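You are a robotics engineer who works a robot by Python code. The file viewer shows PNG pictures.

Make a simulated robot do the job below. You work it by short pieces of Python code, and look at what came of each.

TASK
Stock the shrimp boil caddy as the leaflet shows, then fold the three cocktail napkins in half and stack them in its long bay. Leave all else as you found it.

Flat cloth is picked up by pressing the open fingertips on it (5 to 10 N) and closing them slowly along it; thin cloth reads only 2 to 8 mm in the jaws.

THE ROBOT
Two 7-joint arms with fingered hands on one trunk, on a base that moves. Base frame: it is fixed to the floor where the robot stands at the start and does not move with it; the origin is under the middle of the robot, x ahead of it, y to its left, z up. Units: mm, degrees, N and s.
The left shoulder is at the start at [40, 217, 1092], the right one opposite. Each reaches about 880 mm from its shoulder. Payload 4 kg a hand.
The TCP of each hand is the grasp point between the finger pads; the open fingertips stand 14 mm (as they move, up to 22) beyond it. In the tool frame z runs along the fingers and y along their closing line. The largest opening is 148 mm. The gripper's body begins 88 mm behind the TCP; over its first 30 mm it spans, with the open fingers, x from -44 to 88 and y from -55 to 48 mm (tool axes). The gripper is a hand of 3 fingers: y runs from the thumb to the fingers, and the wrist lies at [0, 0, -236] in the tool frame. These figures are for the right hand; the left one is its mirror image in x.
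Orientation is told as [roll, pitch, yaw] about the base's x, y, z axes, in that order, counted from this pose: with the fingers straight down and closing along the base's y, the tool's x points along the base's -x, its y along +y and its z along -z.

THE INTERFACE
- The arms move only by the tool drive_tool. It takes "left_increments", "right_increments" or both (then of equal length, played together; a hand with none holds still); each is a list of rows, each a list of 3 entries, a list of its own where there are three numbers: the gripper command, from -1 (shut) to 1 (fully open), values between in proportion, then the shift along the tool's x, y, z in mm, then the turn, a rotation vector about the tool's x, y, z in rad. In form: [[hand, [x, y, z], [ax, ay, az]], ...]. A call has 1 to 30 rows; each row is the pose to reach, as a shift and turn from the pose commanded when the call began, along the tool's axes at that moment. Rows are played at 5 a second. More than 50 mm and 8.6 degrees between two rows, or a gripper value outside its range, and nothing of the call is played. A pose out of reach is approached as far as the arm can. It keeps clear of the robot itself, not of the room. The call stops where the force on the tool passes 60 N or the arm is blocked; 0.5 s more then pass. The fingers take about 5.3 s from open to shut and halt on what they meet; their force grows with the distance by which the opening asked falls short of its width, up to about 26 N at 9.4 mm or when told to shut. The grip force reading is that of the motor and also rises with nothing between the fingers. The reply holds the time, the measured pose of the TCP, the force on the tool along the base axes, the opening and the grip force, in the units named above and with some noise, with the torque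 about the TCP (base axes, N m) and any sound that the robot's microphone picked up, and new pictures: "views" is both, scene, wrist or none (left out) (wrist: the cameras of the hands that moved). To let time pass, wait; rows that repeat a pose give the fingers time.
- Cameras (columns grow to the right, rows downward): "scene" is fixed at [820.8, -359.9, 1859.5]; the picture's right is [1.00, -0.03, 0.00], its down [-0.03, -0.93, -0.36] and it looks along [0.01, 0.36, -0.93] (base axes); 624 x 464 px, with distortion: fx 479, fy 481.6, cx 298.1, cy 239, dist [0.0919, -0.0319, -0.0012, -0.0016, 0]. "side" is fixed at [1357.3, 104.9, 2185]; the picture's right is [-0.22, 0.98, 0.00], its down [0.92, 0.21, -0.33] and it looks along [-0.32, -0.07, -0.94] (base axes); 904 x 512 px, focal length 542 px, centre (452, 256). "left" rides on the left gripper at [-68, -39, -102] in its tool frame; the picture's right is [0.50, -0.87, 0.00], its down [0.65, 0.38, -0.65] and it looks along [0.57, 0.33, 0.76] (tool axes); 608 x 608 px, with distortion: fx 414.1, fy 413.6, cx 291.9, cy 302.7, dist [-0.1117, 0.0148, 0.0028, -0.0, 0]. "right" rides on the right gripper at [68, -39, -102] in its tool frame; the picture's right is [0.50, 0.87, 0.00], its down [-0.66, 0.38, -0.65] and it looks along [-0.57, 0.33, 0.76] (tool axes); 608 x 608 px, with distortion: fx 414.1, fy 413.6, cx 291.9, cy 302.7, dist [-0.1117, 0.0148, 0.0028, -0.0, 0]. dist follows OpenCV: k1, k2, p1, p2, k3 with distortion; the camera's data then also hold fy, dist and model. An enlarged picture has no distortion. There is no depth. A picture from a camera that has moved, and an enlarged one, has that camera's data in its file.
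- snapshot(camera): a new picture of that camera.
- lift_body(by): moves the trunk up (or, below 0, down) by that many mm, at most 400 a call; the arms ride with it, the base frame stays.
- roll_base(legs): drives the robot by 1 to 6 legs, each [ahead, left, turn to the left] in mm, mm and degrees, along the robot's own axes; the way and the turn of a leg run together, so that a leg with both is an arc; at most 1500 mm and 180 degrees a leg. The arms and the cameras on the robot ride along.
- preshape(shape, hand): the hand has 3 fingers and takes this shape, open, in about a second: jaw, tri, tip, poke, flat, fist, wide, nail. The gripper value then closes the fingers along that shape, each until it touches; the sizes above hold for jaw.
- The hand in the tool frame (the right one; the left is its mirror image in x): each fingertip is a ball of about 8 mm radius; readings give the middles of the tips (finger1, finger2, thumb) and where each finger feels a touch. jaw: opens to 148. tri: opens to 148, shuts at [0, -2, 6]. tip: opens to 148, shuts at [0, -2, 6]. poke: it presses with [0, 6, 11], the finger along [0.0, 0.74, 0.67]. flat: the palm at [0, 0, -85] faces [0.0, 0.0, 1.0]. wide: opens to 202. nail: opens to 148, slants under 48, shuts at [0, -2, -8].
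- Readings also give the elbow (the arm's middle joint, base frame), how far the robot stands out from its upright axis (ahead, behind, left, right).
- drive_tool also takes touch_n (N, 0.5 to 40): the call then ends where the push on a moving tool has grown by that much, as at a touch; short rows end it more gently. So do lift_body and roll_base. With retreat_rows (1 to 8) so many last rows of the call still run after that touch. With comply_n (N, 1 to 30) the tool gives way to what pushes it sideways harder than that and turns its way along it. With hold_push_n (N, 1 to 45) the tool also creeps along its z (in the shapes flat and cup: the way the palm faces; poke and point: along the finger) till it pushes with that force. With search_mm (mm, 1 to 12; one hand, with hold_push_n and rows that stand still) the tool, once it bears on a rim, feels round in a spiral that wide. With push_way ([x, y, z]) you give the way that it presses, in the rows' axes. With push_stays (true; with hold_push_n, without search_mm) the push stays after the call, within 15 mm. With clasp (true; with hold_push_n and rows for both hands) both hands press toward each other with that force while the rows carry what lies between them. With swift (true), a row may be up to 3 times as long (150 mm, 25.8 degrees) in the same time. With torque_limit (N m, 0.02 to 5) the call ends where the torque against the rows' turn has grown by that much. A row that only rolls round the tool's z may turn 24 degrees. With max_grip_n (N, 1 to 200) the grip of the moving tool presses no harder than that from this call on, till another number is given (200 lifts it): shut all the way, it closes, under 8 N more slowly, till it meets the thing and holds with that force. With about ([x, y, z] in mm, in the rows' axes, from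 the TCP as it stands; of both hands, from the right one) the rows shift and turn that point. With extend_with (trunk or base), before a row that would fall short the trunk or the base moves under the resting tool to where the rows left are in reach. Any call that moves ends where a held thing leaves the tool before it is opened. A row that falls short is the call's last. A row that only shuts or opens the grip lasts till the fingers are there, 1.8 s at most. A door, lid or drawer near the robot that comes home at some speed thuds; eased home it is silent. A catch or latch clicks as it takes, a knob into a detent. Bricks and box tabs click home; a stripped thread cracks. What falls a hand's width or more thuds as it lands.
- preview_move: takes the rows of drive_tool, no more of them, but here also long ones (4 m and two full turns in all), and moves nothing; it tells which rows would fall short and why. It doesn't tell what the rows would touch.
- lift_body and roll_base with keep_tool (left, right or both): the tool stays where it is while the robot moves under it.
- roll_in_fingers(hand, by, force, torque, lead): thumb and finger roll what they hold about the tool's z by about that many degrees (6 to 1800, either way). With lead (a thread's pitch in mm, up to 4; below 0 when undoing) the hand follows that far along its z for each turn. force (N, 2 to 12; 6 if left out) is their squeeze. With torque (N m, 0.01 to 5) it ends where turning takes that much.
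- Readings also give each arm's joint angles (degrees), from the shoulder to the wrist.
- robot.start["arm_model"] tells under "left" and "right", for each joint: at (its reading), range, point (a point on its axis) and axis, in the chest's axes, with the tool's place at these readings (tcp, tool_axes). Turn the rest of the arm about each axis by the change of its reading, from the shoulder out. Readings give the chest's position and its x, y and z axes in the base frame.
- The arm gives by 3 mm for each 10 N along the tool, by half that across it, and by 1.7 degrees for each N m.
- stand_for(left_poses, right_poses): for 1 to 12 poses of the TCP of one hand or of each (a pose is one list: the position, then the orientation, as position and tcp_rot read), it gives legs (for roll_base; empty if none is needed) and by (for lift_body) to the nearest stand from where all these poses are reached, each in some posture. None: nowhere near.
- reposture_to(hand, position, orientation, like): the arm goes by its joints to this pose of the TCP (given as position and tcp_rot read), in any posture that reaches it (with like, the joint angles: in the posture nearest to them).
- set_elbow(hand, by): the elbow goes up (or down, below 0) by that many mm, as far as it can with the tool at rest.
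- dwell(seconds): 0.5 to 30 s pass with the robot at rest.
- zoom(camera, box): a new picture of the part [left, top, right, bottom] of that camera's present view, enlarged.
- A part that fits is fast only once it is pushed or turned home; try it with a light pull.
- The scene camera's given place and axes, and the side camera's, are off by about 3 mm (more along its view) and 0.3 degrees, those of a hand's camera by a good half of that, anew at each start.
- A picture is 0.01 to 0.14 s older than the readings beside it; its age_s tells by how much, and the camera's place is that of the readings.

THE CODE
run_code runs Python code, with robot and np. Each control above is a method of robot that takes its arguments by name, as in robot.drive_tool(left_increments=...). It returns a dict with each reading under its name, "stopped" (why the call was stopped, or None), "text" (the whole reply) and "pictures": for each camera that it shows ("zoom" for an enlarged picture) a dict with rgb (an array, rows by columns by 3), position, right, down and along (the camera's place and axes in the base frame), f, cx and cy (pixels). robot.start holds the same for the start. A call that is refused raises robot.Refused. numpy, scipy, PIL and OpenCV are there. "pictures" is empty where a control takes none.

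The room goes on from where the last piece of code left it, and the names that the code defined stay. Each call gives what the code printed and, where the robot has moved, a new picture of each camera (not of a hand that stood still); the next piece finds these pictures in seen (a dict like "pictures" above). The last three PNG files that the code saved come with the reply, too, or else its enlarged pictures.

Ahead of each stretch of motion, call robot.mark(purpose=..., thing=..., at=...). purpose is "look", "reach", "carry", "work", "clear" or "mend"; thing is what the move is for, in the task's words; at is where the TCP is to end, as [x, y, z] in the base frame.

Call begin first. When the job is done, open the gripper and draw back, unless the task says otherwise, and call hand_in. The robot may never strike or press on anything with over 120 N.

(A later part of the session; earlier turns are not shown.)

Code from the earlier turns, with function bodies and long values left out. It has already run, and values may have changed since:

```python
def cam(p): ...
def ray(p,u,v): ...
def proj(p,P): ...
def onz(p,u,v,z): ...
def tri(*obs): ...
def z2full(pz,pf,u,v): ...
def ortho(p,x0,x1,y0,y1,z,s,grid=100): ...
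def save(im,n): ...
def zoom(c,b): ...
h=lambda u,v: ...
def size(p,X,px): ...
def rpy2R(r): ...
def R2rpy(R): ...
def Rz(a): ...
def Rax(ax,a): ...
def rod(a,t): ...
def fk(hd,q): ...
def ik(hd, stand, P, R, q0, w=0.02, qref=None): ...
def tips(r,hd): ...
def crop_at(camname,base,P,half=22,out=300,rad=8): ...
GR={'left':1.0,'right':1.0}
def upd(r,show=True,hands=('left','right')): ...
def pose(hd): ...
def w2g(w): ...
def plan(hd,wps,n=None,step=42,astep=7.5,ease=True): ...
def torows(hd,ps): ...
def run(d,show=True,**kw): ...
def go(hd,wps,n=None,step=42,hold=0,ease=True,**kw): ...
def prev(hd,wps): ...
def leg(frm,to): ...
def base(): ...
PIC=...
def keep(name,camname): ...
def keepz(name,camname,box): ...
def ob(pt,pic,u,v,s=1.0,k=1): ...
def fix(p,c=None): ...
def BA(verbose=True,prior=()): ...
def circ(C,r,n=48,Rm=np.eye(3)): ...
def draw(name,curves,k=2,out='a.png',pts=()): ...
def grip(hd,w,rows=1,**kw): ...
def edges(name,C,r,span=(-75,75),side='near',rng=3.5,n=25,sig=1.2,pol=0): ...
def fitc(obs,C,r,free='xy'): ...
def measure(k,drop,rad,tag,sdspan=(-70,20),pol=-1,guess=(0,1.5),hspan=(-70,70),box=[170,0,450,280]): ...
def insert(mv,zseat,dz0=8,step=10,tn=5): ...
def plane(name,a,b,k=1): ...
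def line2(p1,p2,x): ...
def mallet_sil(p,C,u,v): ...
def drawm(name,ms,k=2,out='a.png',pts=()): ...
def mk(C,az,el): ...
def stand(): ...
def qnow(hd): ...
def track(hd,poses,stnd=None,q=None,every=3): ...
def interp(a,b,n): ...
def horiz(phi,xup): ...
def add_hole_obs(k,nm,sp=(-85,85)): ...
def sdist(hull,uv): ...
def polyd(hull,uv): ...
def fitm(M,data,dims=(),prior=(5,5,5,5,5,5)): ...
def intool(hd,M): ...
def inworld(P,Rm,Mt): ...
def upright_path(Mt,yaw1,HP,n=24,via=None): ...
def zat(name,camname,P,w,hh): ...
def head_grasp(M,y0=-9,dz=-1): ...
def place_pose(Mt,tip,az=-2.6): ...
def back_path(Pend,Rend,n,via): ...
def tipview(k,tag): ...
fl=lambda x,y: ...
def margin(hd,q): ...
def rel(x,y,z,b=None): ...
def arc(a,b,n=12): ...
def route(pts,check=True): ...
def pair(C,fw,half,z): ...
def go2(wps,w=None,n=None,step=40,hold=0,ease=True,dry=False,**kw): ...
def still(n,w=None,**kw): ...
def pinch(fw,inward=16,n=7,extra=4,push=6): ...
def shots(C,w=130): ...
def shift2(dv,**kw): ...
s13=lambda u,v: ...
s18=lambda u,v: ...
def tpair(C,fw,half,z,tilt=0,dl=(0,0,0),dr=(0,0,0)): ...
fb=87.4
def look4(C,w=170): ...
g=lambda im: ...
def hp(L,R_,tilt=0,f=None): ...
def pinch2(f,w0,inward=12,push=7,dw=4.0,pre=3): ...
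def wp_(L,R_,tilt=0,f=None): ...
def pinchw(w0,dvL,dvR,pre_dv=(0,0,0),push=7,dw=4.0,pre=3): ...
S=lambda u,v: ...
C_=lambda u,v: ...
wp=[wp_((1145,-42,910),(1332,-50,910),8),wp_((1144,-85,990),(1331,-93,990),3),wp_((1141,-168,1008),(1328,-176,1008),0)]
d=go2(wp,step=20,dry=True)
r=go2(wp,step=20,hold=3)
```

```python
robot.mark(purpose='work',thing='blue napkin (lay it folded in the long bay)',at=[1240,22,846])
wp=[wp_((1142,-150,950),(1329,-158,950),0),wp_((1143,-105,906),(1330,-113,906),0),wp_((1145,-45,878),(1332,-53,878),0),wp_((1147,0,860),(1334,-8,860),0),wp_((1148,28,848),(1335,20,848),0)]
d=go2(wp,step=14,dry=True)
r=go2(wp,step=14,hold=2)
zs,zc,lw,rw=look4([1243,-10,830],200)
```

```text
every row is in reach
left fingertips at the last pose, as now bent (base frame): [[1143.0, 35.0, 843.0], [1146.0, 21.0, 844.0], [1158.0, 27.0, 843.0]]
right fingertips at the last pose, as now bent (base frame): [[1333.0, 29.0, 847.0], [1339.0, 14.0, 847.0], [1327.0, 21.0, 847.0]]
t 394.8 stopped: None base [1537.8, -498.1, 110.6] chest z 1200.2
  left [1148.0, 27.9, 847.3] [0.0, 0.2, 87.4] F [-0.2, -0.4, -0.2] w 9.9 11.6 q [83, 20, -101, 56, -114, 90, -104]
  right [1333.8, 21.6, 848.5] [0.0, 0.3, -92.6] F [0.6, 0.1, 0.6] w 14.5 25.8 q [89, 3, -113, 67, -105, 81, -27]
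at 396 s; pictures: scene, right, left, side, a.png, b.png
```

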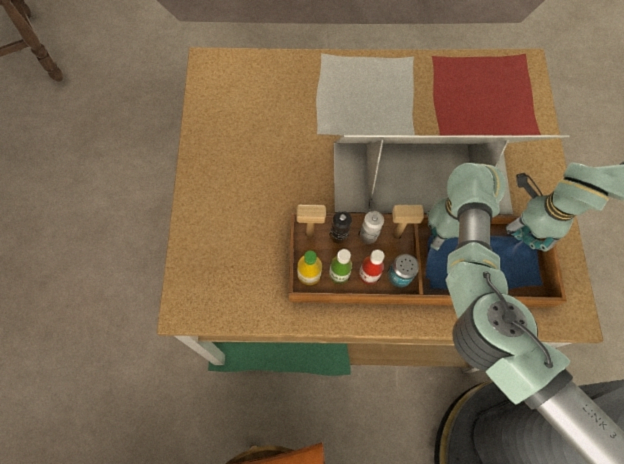

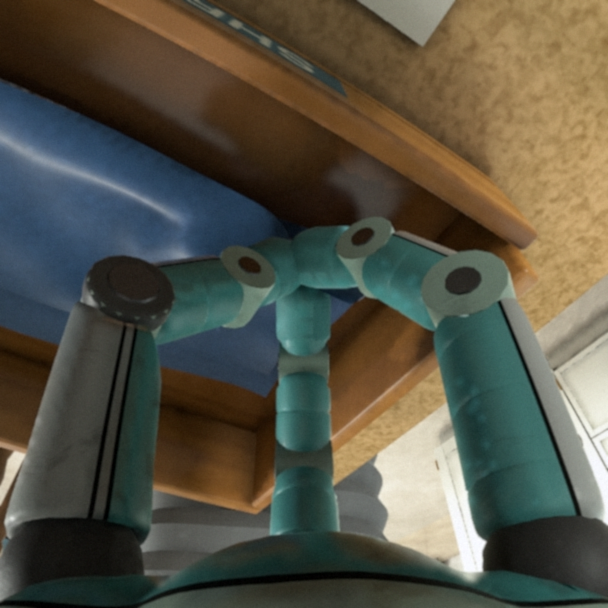

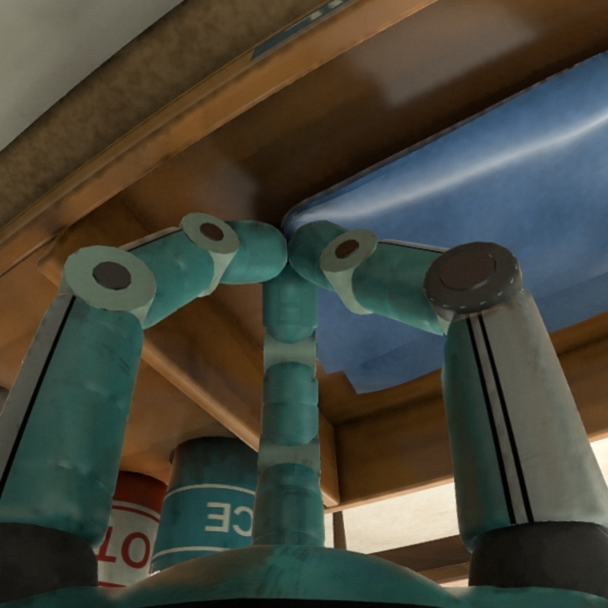

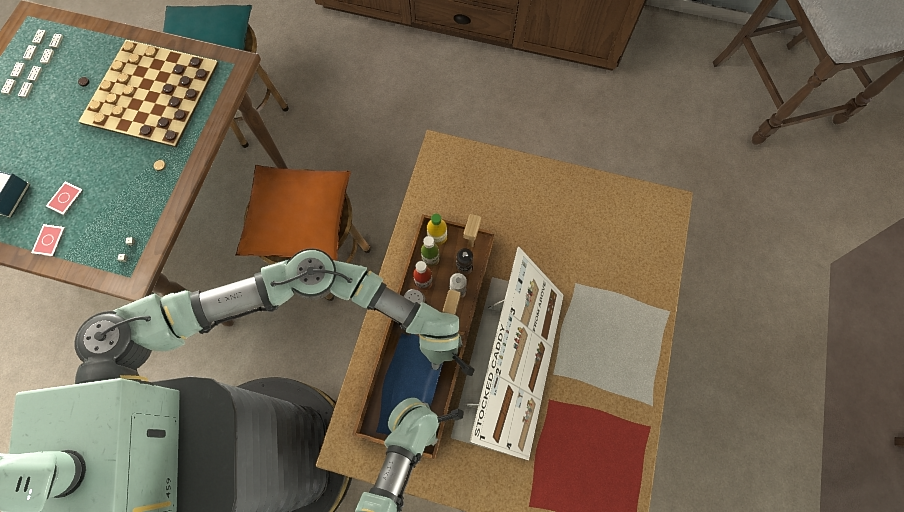

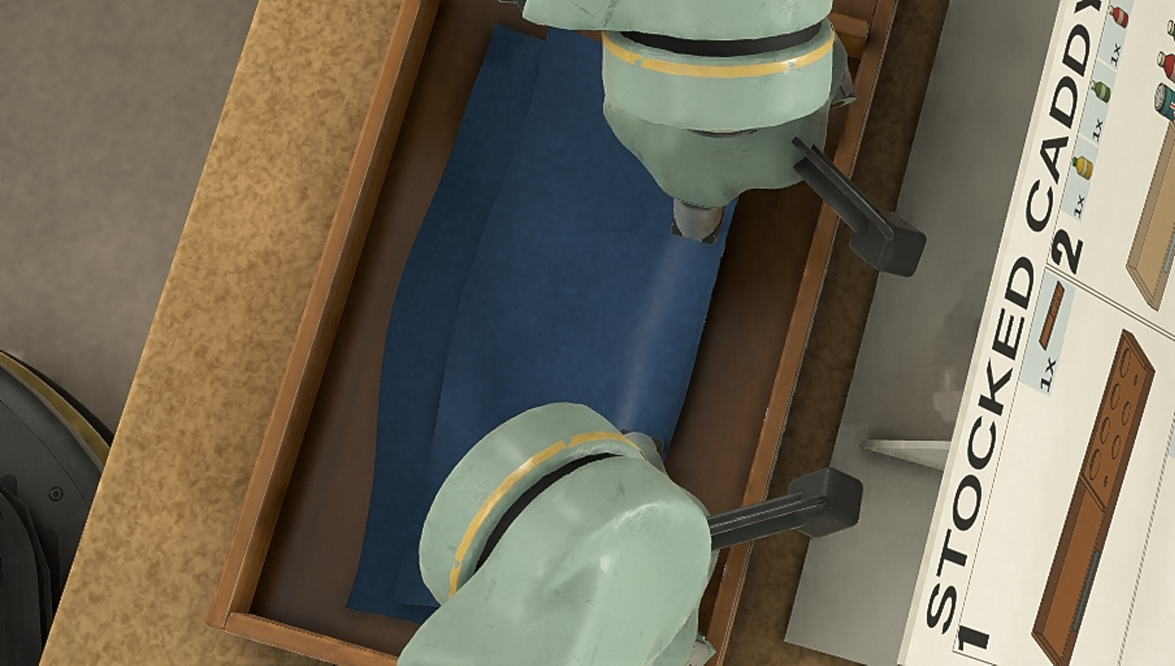

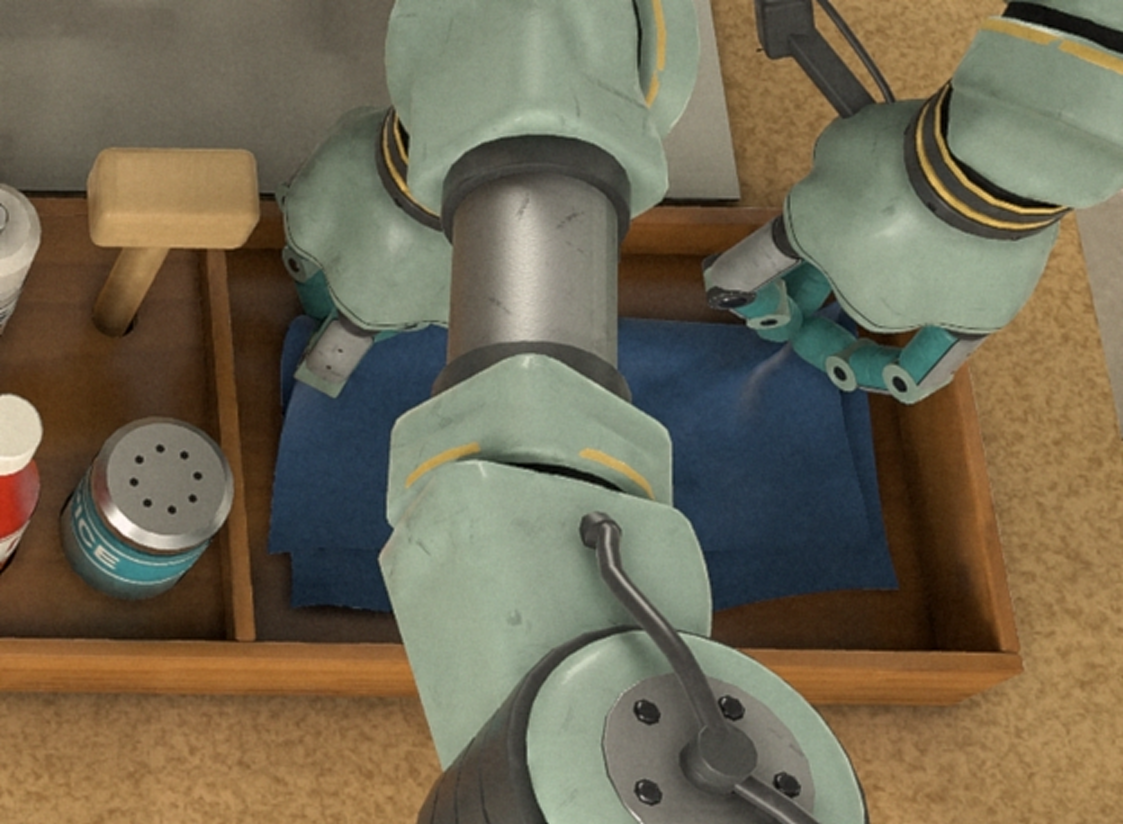

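```python
r=go2([wp_((1148,31,854),(1335,23,854),22),wp_((1148,38,837),(1335,30,837),22)],step=8)
robot.mark(purpose='clear',thing='blue napkin',at=[1240,0,950])
d={}
for hd in ('left','right'):
    P,Rm=pose(hd); d[hd]=[(P+[0,y,z],Rm,w2g(32)) for y,z in ((0,0),(0,0),(1,3),(3,9),(4,18),(4,32))]
r=run(d)
r=go2([tpair((1246,10),fb,88,925,22),tpair((1250,-45),fb,88,975,22)],step=25,hold=1)
zs,zc,lw,rw=look4([1243,-10,830],200)
os_=[g(ortho(p,1090,1410,-130,100,814,0.42,grid=50)) for p in (zs,zc,lw,rw)]
save(np.vstack([np.hstack(os_[:2]),np.hstack(os_[2:])]),'c.png')
```

```text
t 401.1 stopped: None base [1537.8, -498.1, 110.6] chest z 1200.2
  left [1147.8, 37.3, 837.6] [0.1, -22.1, 87.4] F [0.0, 0.7, 0.5] w 9.9 12.1 q [76, 34, -93, 80, -130, 68, -79]
  right [1334.9, 29.6, 837.6] [0.0, 22.0, -92.6] F [0.5, 0.8, 1.9] w 14.5 26.2 q [92, 0, -121, 82, -129, 78, 1]
t 403.5 stopped: None base [1537.8, -498.1, 110.6] chest z 1200.2
  left [1147.5, 41.3, 869.1] [0.1, -22.1, 87.4] F [0.2, 1.1, -0.5] w 32.2 0.1 q [80, 34, -93, 82, -128, 71, -81]
  right [1335.2, 33.2, 869.4] [0.0, 22.0, -92.6] F [0.6, 0.9, 0.7] w 32.0 0.1 q [95, 1, -120, 84, -127, 80, -1]
t 405.8 stopped: None base [1537.8, -498.1, 110.6] chest z 1200.2
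  left [1161.7, -40.6, 974.7] [-11.2, -18.8, 119.3] F [0.5, 1.3, 0.2] w 32.2 0.1 q [88, 45, -87, 107, -132, 89, -46]
  right [1338.6, -48.5, 974.3] [-11.6, 18.8, -124.4] F [0.6, 1.6, 0.7] w 32.0 0.1 q [106, 2, -110, 101, -127, 96, 34]
at 406 s; pictures: scene, right, left, side, a.png, b.png, c.png
```

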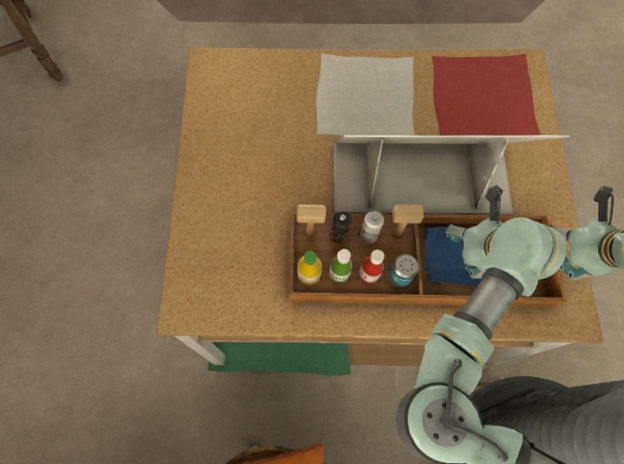

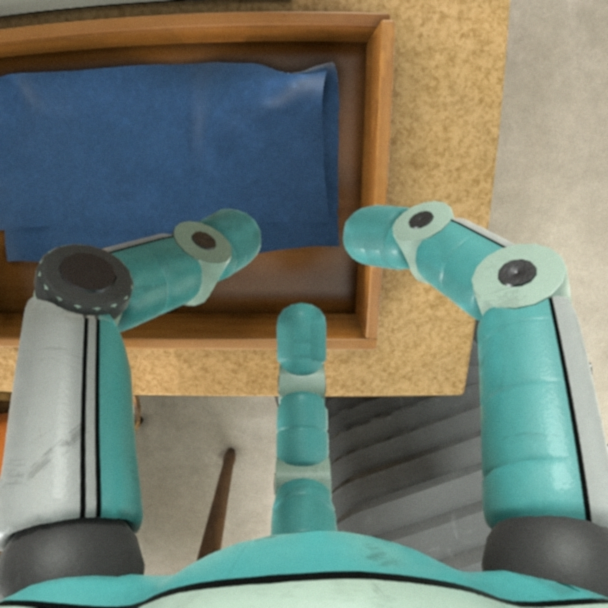

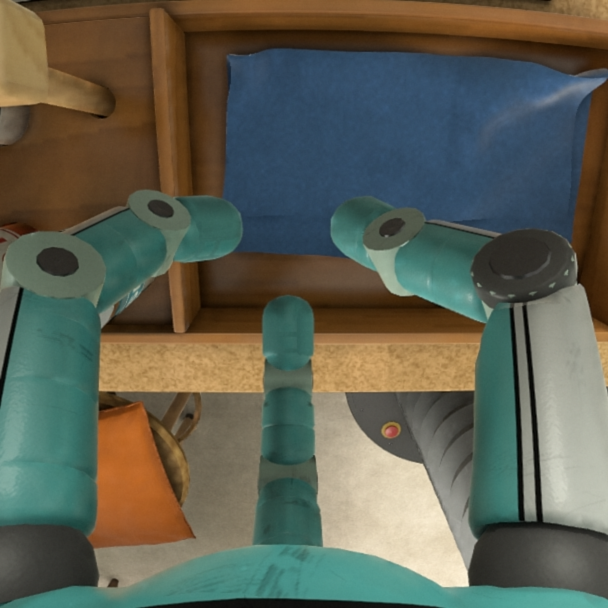

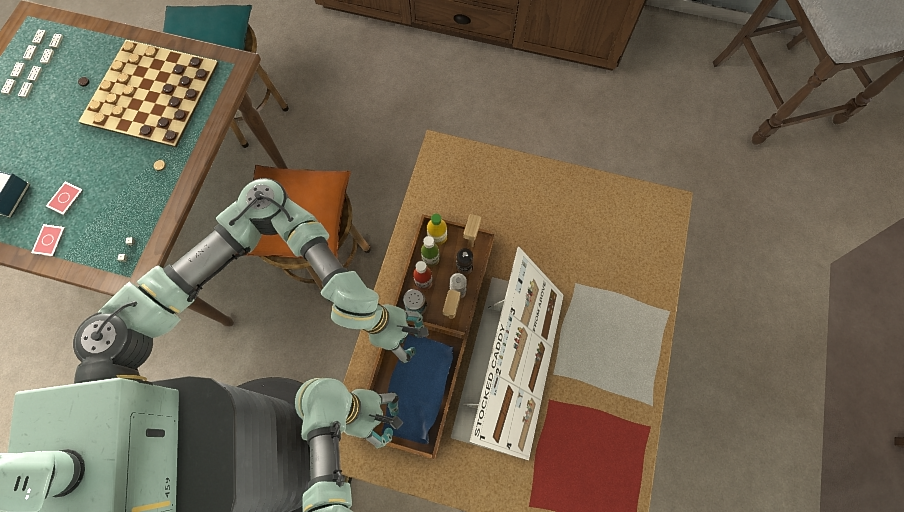

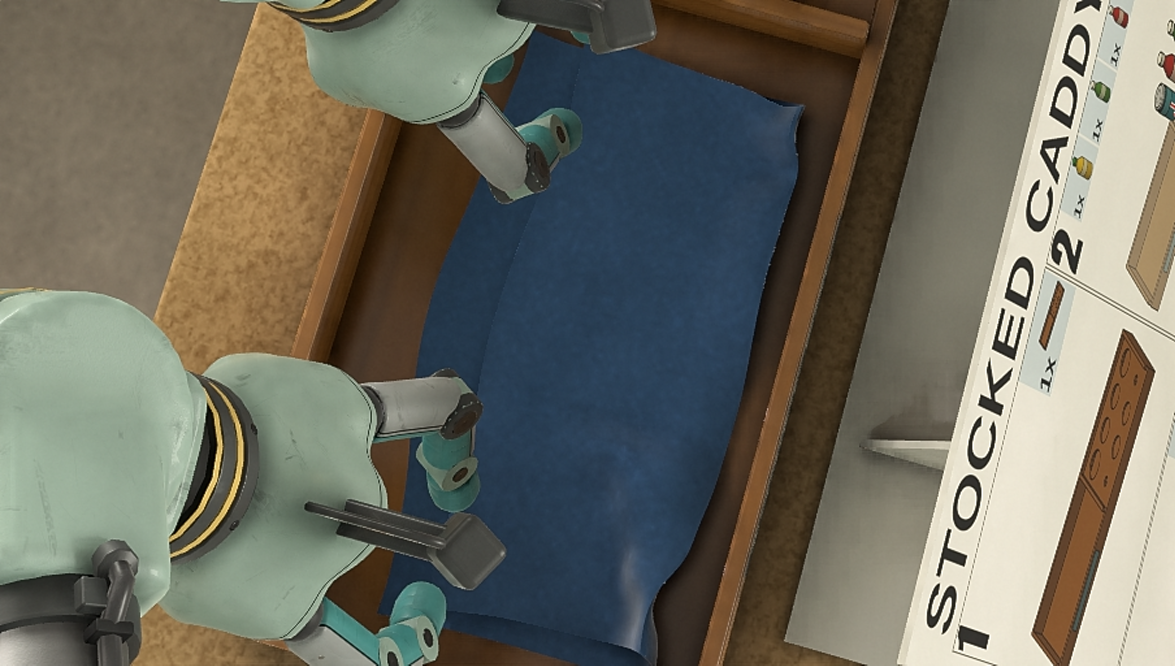

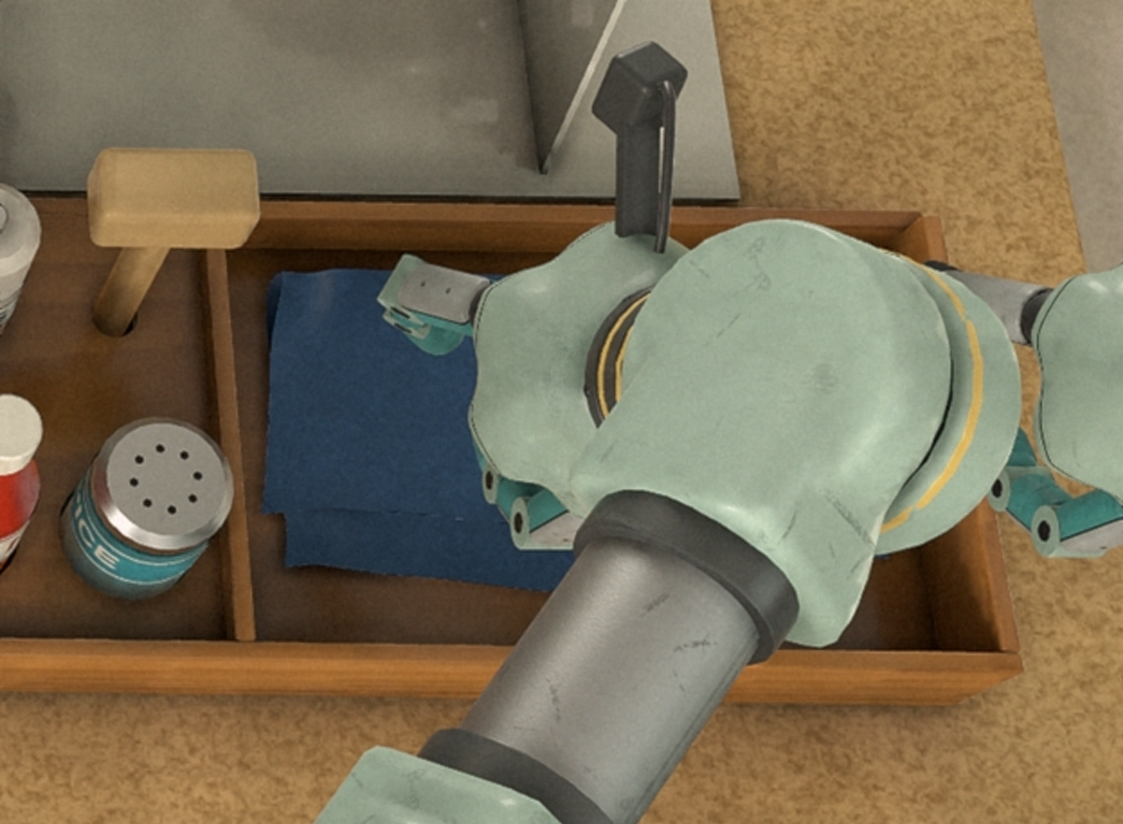

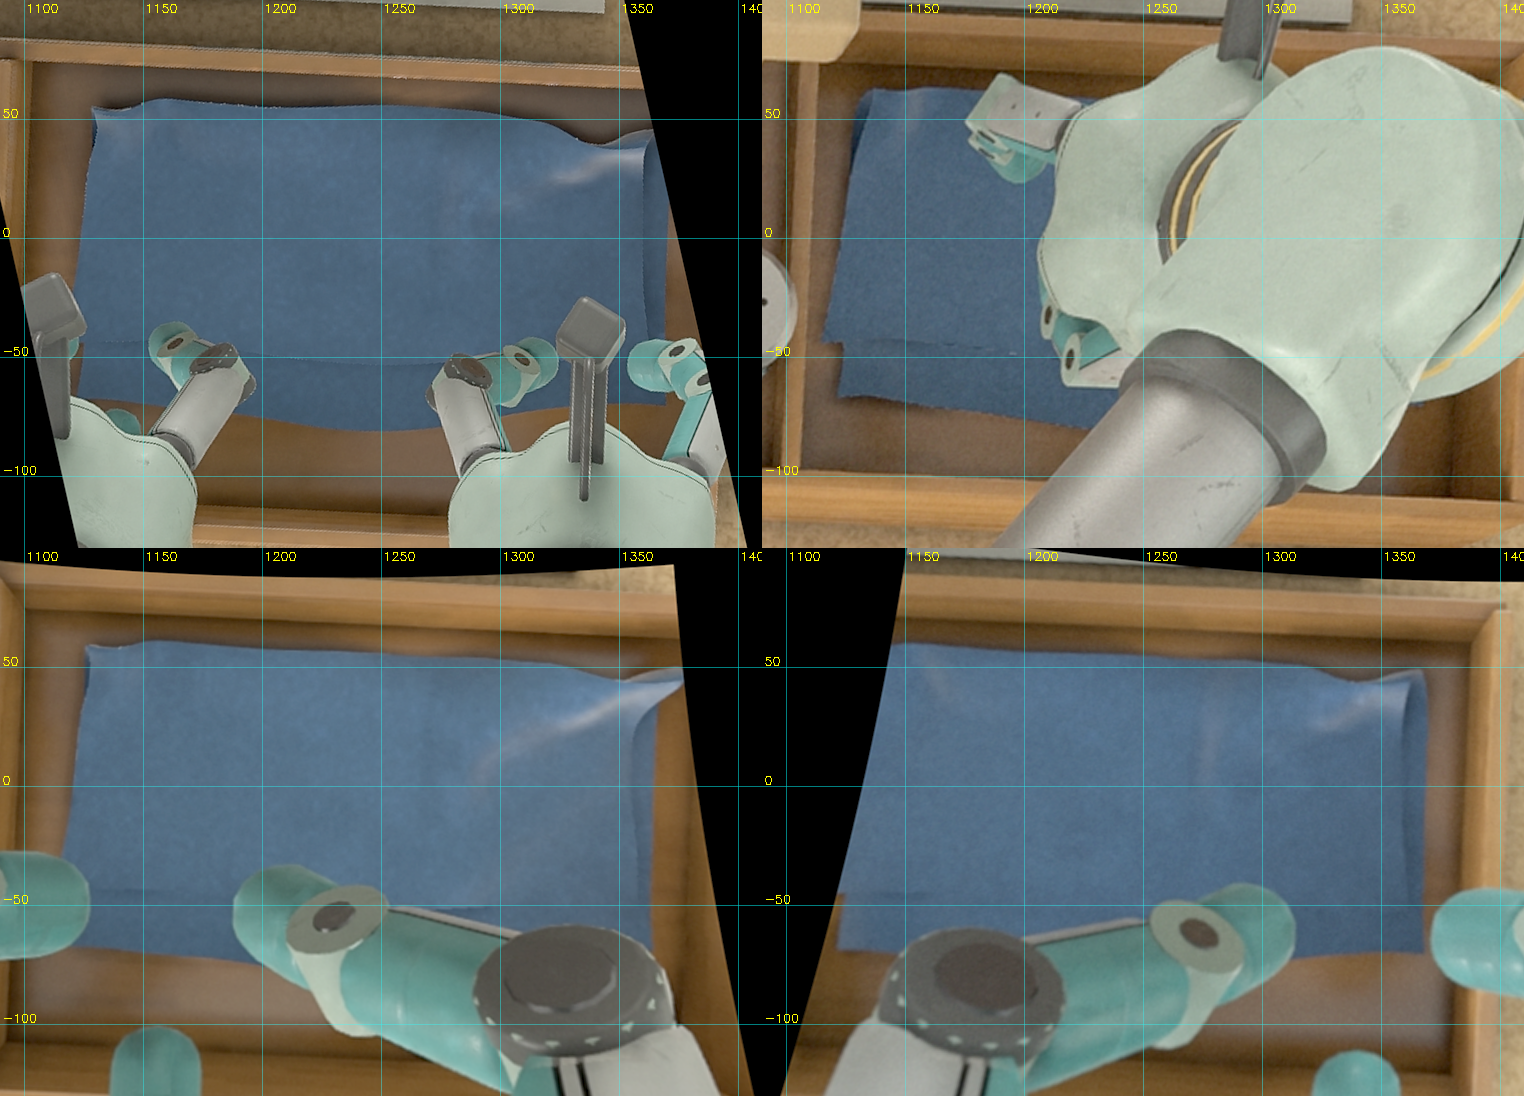

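```python
robot.mark(purpose='work',thing='blue napkin (stroke its edges level)',at=[1241,-42,825])
r=go2([hp((1168,-20,890),(1316,-28,890),6),hp((1170,-14,836),(1312,-22,836),0)],step=28)
r=go2([hp((1170,-14,820),(1312,-22,820),0)],n=4,ease=False,touch_n=3)
d={}
for hd,dv in (('left',(0,-25,0)),('right',(0,-23,0))):
    P,Rm=pose(hd); d[hd]=[(P+np.array(dv)*t,Rm,GR[hd]) for t in [0,0]+list(np.linspace(0,1,8)[1:])+[1]]
r=run(d,hold_push_n=4.5)
robot.mark(purpose='clear',thing='blue napkin',at=[1262,-60,965])
r=go2([hp((1170,-39,855),(1312,-45,855),0),hp((1175,-45,915),(1330,-48,915),8),hp((1180,-66,965),(1345,-56,965),12,fb+6)],step=28,hold=1)
zs,zc,lw,rw=look4([1243,-10,830],200)
os_=[g(ortho(p,1090,1410,-130,100,814,0.42,grid=50)) for p in (zs,zc,lw,rw)]
save(np.vstack([np.hstack(os_[:2]),np.hstack(os_[2:])]),'c.png')
```

```text
t 408.0 stopped: None base [1537.8, -498.1, 110.6] chest z 1200.2
  left [1170.7, -13.4, 836.2] [-0.4, 0.1, 117.4] F [-0.4, -0.2, 0.3] w 32.2 0.1 q [80, 27, -96, 73, -123, 92, -63]
  right [1311.8, -22.3, 836.4] [0.1, 0.3, -122.5] F [0.7, 0.4, 0.9] w 32.0 0.1 q [86, 1, -108, 71, -113, 85, 9]
t 409.5 stopped: stopped in row 4 (left hand): the force on the tool changed by as much as was asked; the commanded pose now lies on the row's line, as far along as the tool got base [1537.8, -498.1, 110.6] chest z 1200.2
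  left [1170.0, -14.0, 826.1] [0.0, 0.0, 117.4] F [0.3, -0.1, 1.2] w 32.2 0.0 q [79, 26, -96, 72, -123, 91, -63]
  right [1311.6, -21.8, 826.3] [0.3, 0.2, -122.4] F [0.6, 0.9, 0.8] w 32.2 0.0 q [84, 0, -108, 69, -113, 84, 9]
t 412.1 stopped: None base [1537.8, -498.1, 110.6] chest z 1200.2
  left [1170.1, -38.1, 825.9] [0.0, -0.3, 117.4] F [-0.1, 2.0, 4.8] w 32.0 0.0 q [79, 30, -97, 80, -125, 91, -59]
  right [1311.9, -44.0, 826.3] [-0.2, 0.0, -122.9] F [0.1, 2.7, 5.6] w 31.5 0.1 q [84, 1, -108, 75, -115, 84, 14]
t 414.1 stopped: None base [1537.8, -498.1, 110.6] chest z 1200.2
  left [1179.7, -66.8, 962.8] [-6.0, -10.2, 123.7] F [0.3, -0.1, -0.5] w 32.0 0.0 q [91, 41, -92, 106, -128, 97, -41]
  right [1344.9, -55.9, 962.6] [-6.2, 10.3, -116.9] F [0.2, 1.0, 0.0] w 31.5 0.0 q [103, 6, -107, 99, -119, 91, 23]
at 414 s; pictures: scene, right, left, side, a.png, b.png, c.png
```

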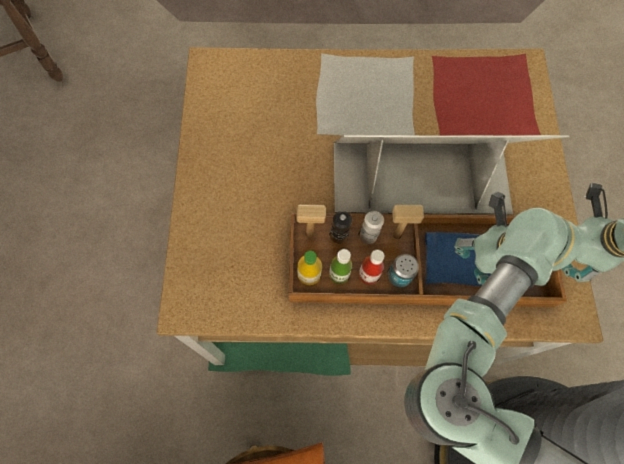

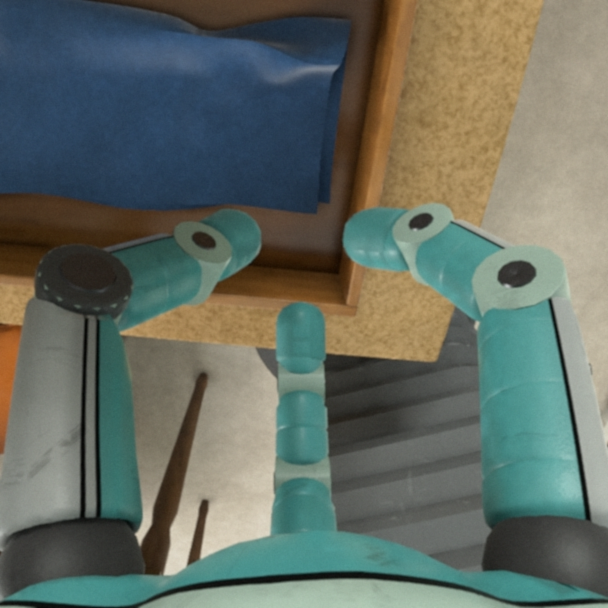

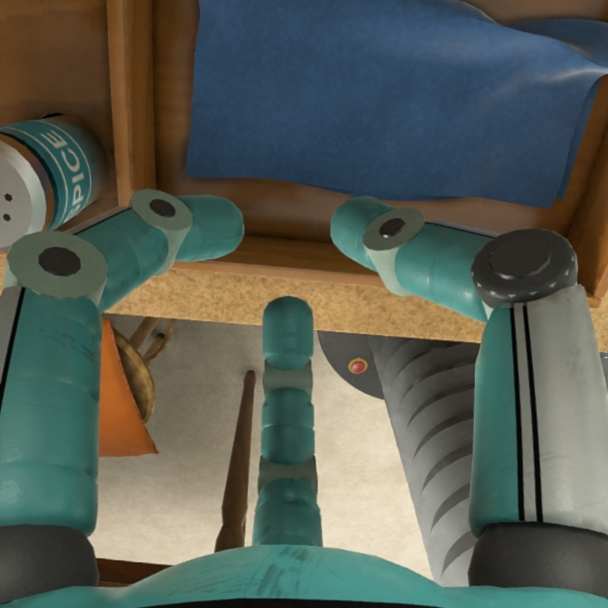

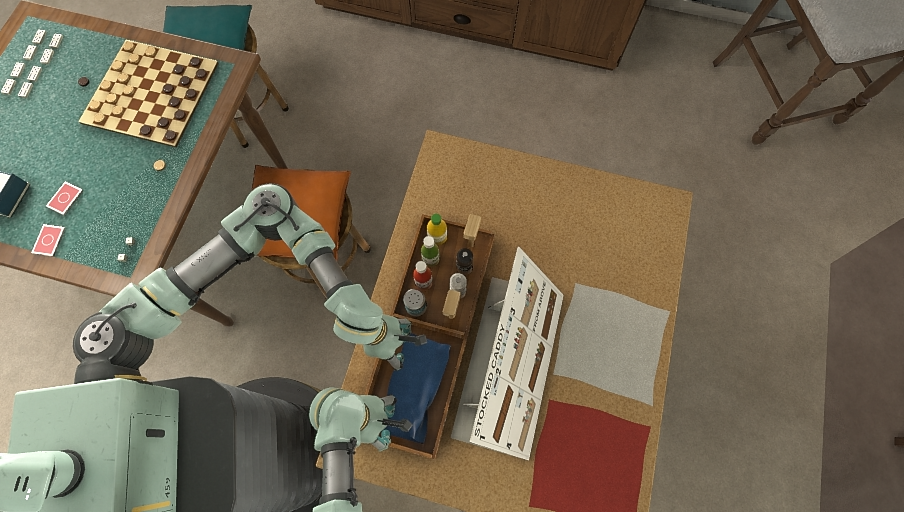

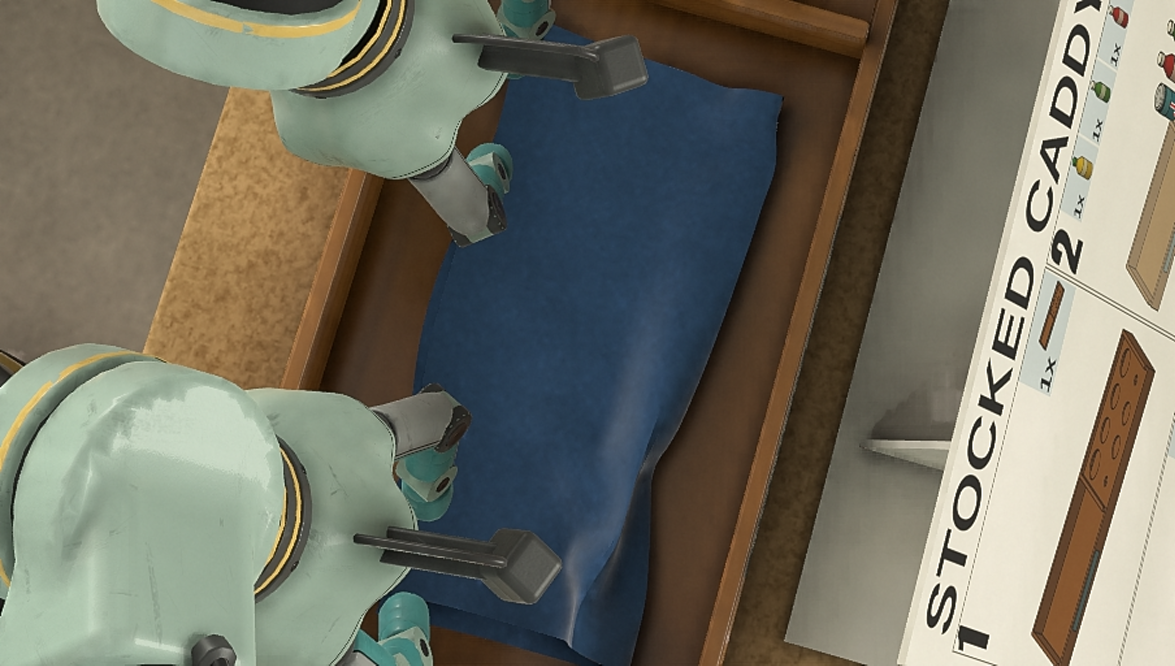

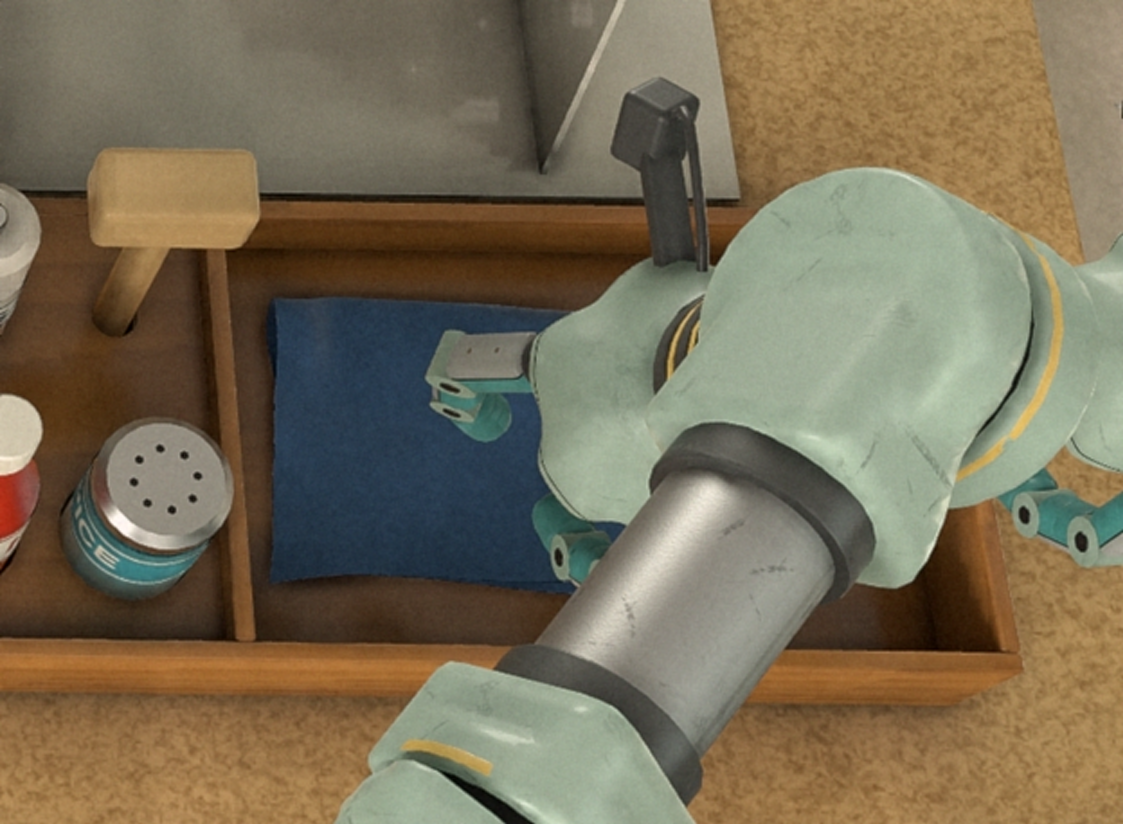

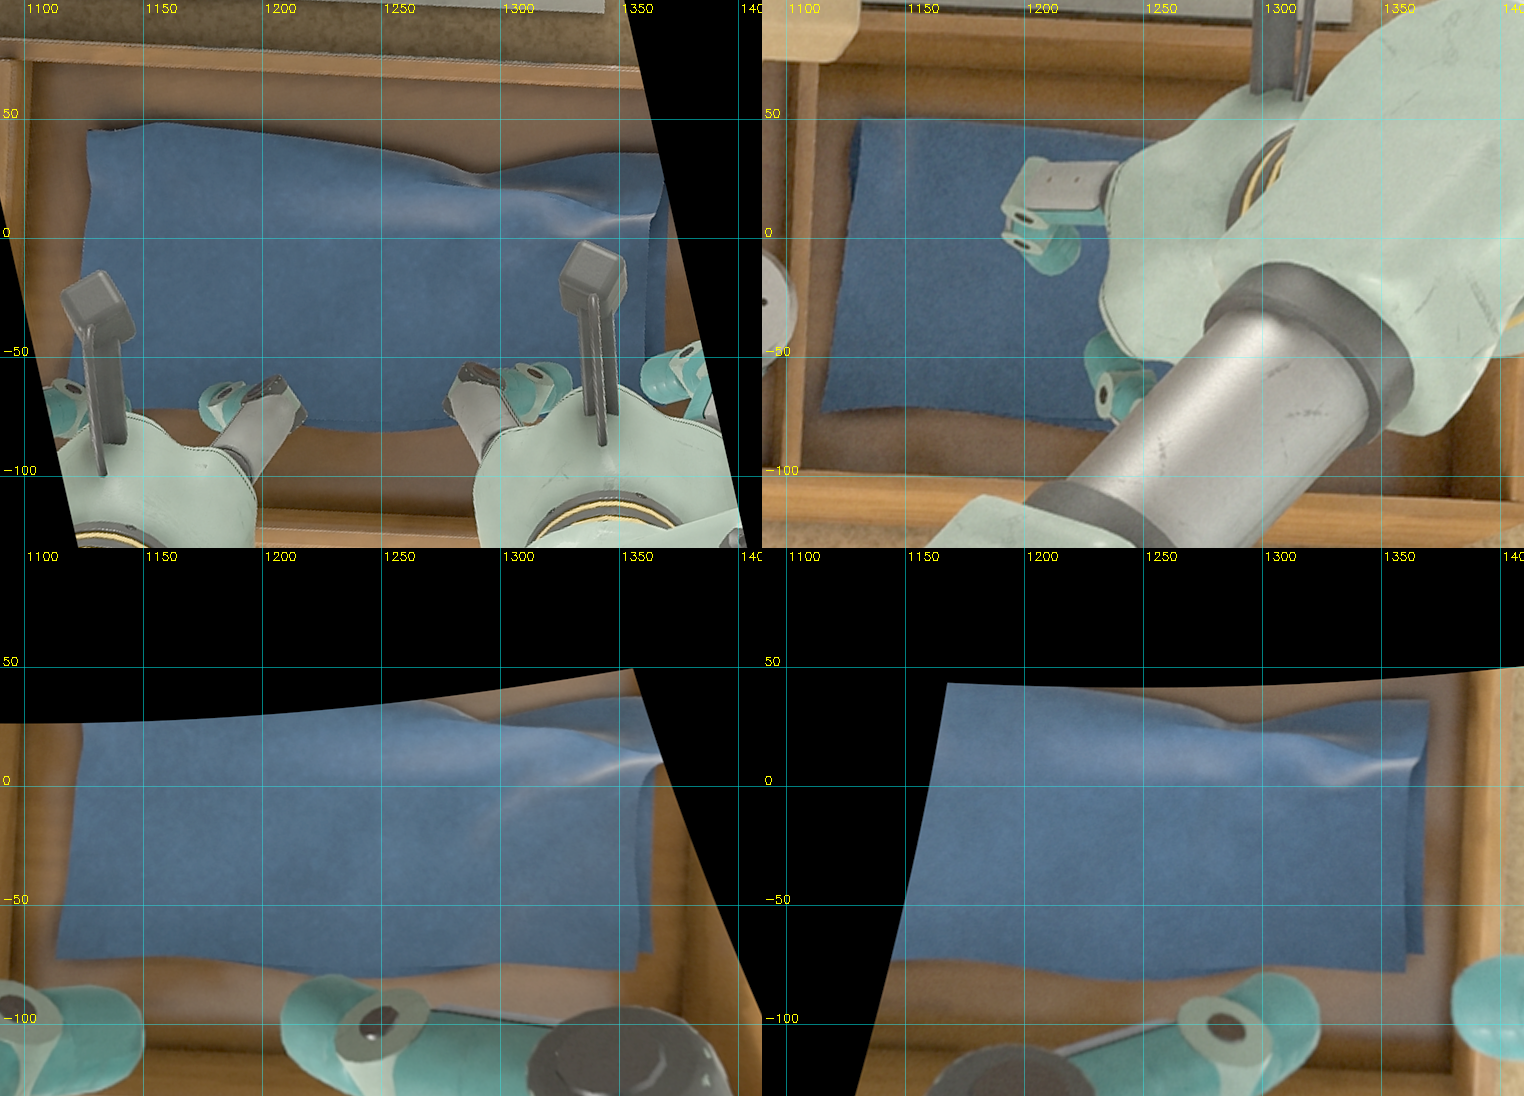

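```python
zat('gs','side',[1025,450,800],230,130); zat('gc','scene',[1025,450,800],130,98); zat('rs','side',[1330,435,800],240,136); zat('rc','scene',[1330,435,800],140,105)
OG=[ortho(fix(PIC[k]),870,1180,295,605,801,0.4,grid=50) for k in ('gs','gc')]
OR=[ortho(fix(PIC[k]),1175,1485,280,590,801,0.4,grid=50) for k in ('rs','rc')]
save(np.hstack(OG),'a.png'); save(np.hstack(OR),'b.png')
```

```text
at 414 s; pictures: a.png, b.png
```

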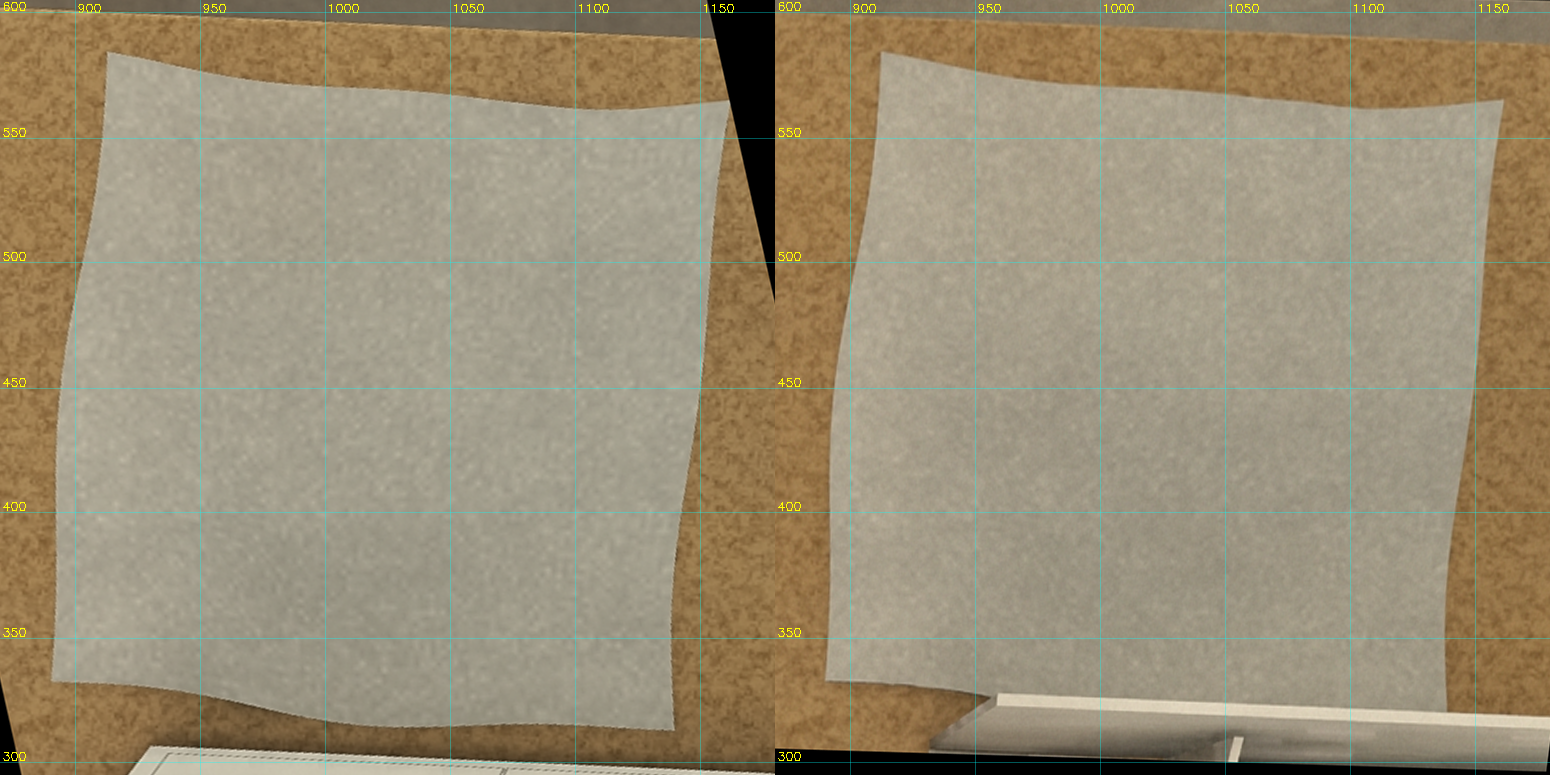

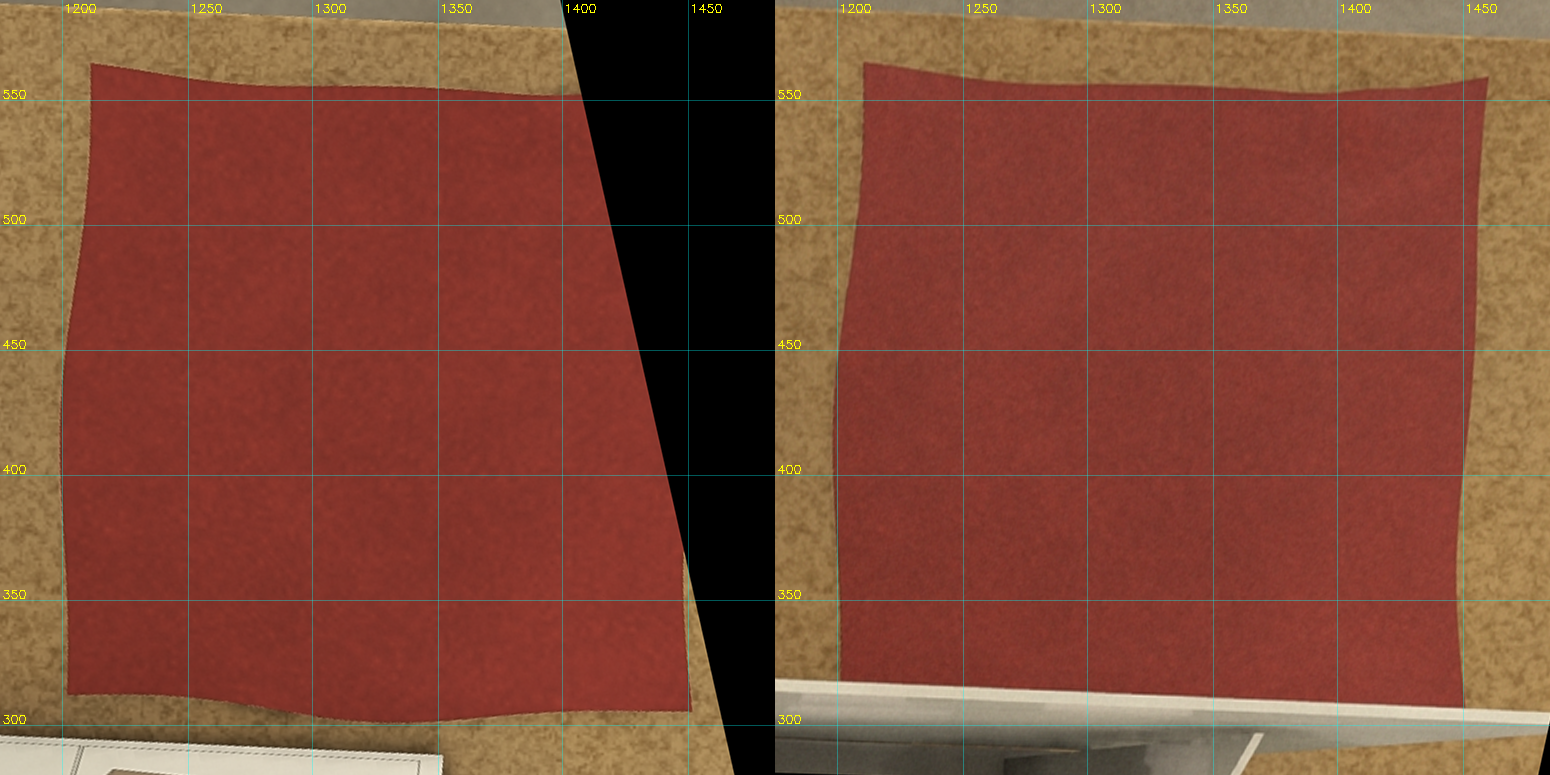

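```python
def wpair(C,f,half,z,tilt=0,fy=None):
    l=np.array([-np.sin(np.radians(f)),np.cos(np.radians(f)),0]); c=np.array([C[0],C[1],z],float)
    return wp_(c+half*l,c-half*l,tilt,f if fy is None else fy)
def sweep(pts,items):
    b=base(); loc=[Rz(-b[2])[:2,:2]@(np.array(p[:2])-b[:2]) for p in items]; cur=b; out=[]
    for p in pts:
        for q in arc(cur,np.array(p,float),12): out.append([q[:2]+Rz(q[2])[:2,:2]@v for v in loc])
        cur=np.array(p,float)
    return np.array(out)
robot.mark(purpose='reach',thing='grey napkin',at=[1023,456,826])
b=base(); c=b[:2]+456*np.array([np.cos(np.radians(b[2])),np.sin(np.radians(b[2]))])
wp=[wpair(c,b[2],99,985,0,b[2]-1.5)]
d=go2(wp,w=56,step=30,dry=True)
pts=[(1850,-200,225),(1720,915,268),(1059,912,265.5)]
legs=route(pts)
sw=sweep(pts,[wp[0]['left'][0],wp[0]['right'][0]])
print(np.round(sw[:,0]).astype(int).tolist()); print(np.round(sw[:,1]).astype(int).tolist())
```

```text
every row is in reach
left fingertips at the last pose, as now bent (base frame): [[1267.0, -90.0, 979.0], [1281.0, -130.0, 979.0], [1308.0, -98.0, 979.0]]
right fingertips at the last pose, as now bent (base frame): [[1475.0, -13.0, 979.0], [1488.0, -53.0, 979.0], [1447.0, -45.0, 979.0]]
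leg [-287.6, -424.4, 114.4] min clearance to table 22 x range 1538.0 1855.0 y range -505.0 -200.0
leg [-993.8, -577.3, 43.0] min clearance to table 50 x range 1720.0 1901.0 y range -200.0 915.0
leg [40.5, -659.8, -2.5] min clearance to table 38 x range 1059.0 1720.0 y range 910.0 915.0
[[1285, -106], [1264, -165], [1255, -227], [1256, -289], [1269, -350], [1293, -408], [1327, -460], [1369, -506], [1419, -543], [1475, -570], [1535, -587], [1598, -592], [1598, -592], [1648, -507], [1693, -418], [1731, -326], [1764, -232], [1789, -136], [1809, -39], [1821, 60], [1827, 159], [1825, 258], [1818, 357], [1803, 456], [1803, 456], [1741, 454], [1679, 452], [1617, 451], [1555, 450], [1493, 449], [1432, 449], [1370, 448], [1308, 448], [1246, 449], [1184, 449], [1122, 450]]
[[1470, -36], [1434, -63], [1403, -96], [1379, -133], [1361, -175], [1352, -219], [1351, -263], [1357, -308], [1372, -350], [1394, -389], [1423, -424], [1458, -452], [1458, -452], [1499, -377], [1535, -298], [1566, -218], [1591, -135], [1611, -51], [1624, 34], [1632, 120], [1634, 206], [1630, 292], [1621, 378], [1605, 463], [1605, 463], [1543, 462], [1481, 461], [1420, 460], [1358, 460], [1296, 460], [1234, 460], [1172, 461], [1110, 462], [1048, 462], [986, 464], [925, 465]]
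at 414 s; pictures: scene, side
```

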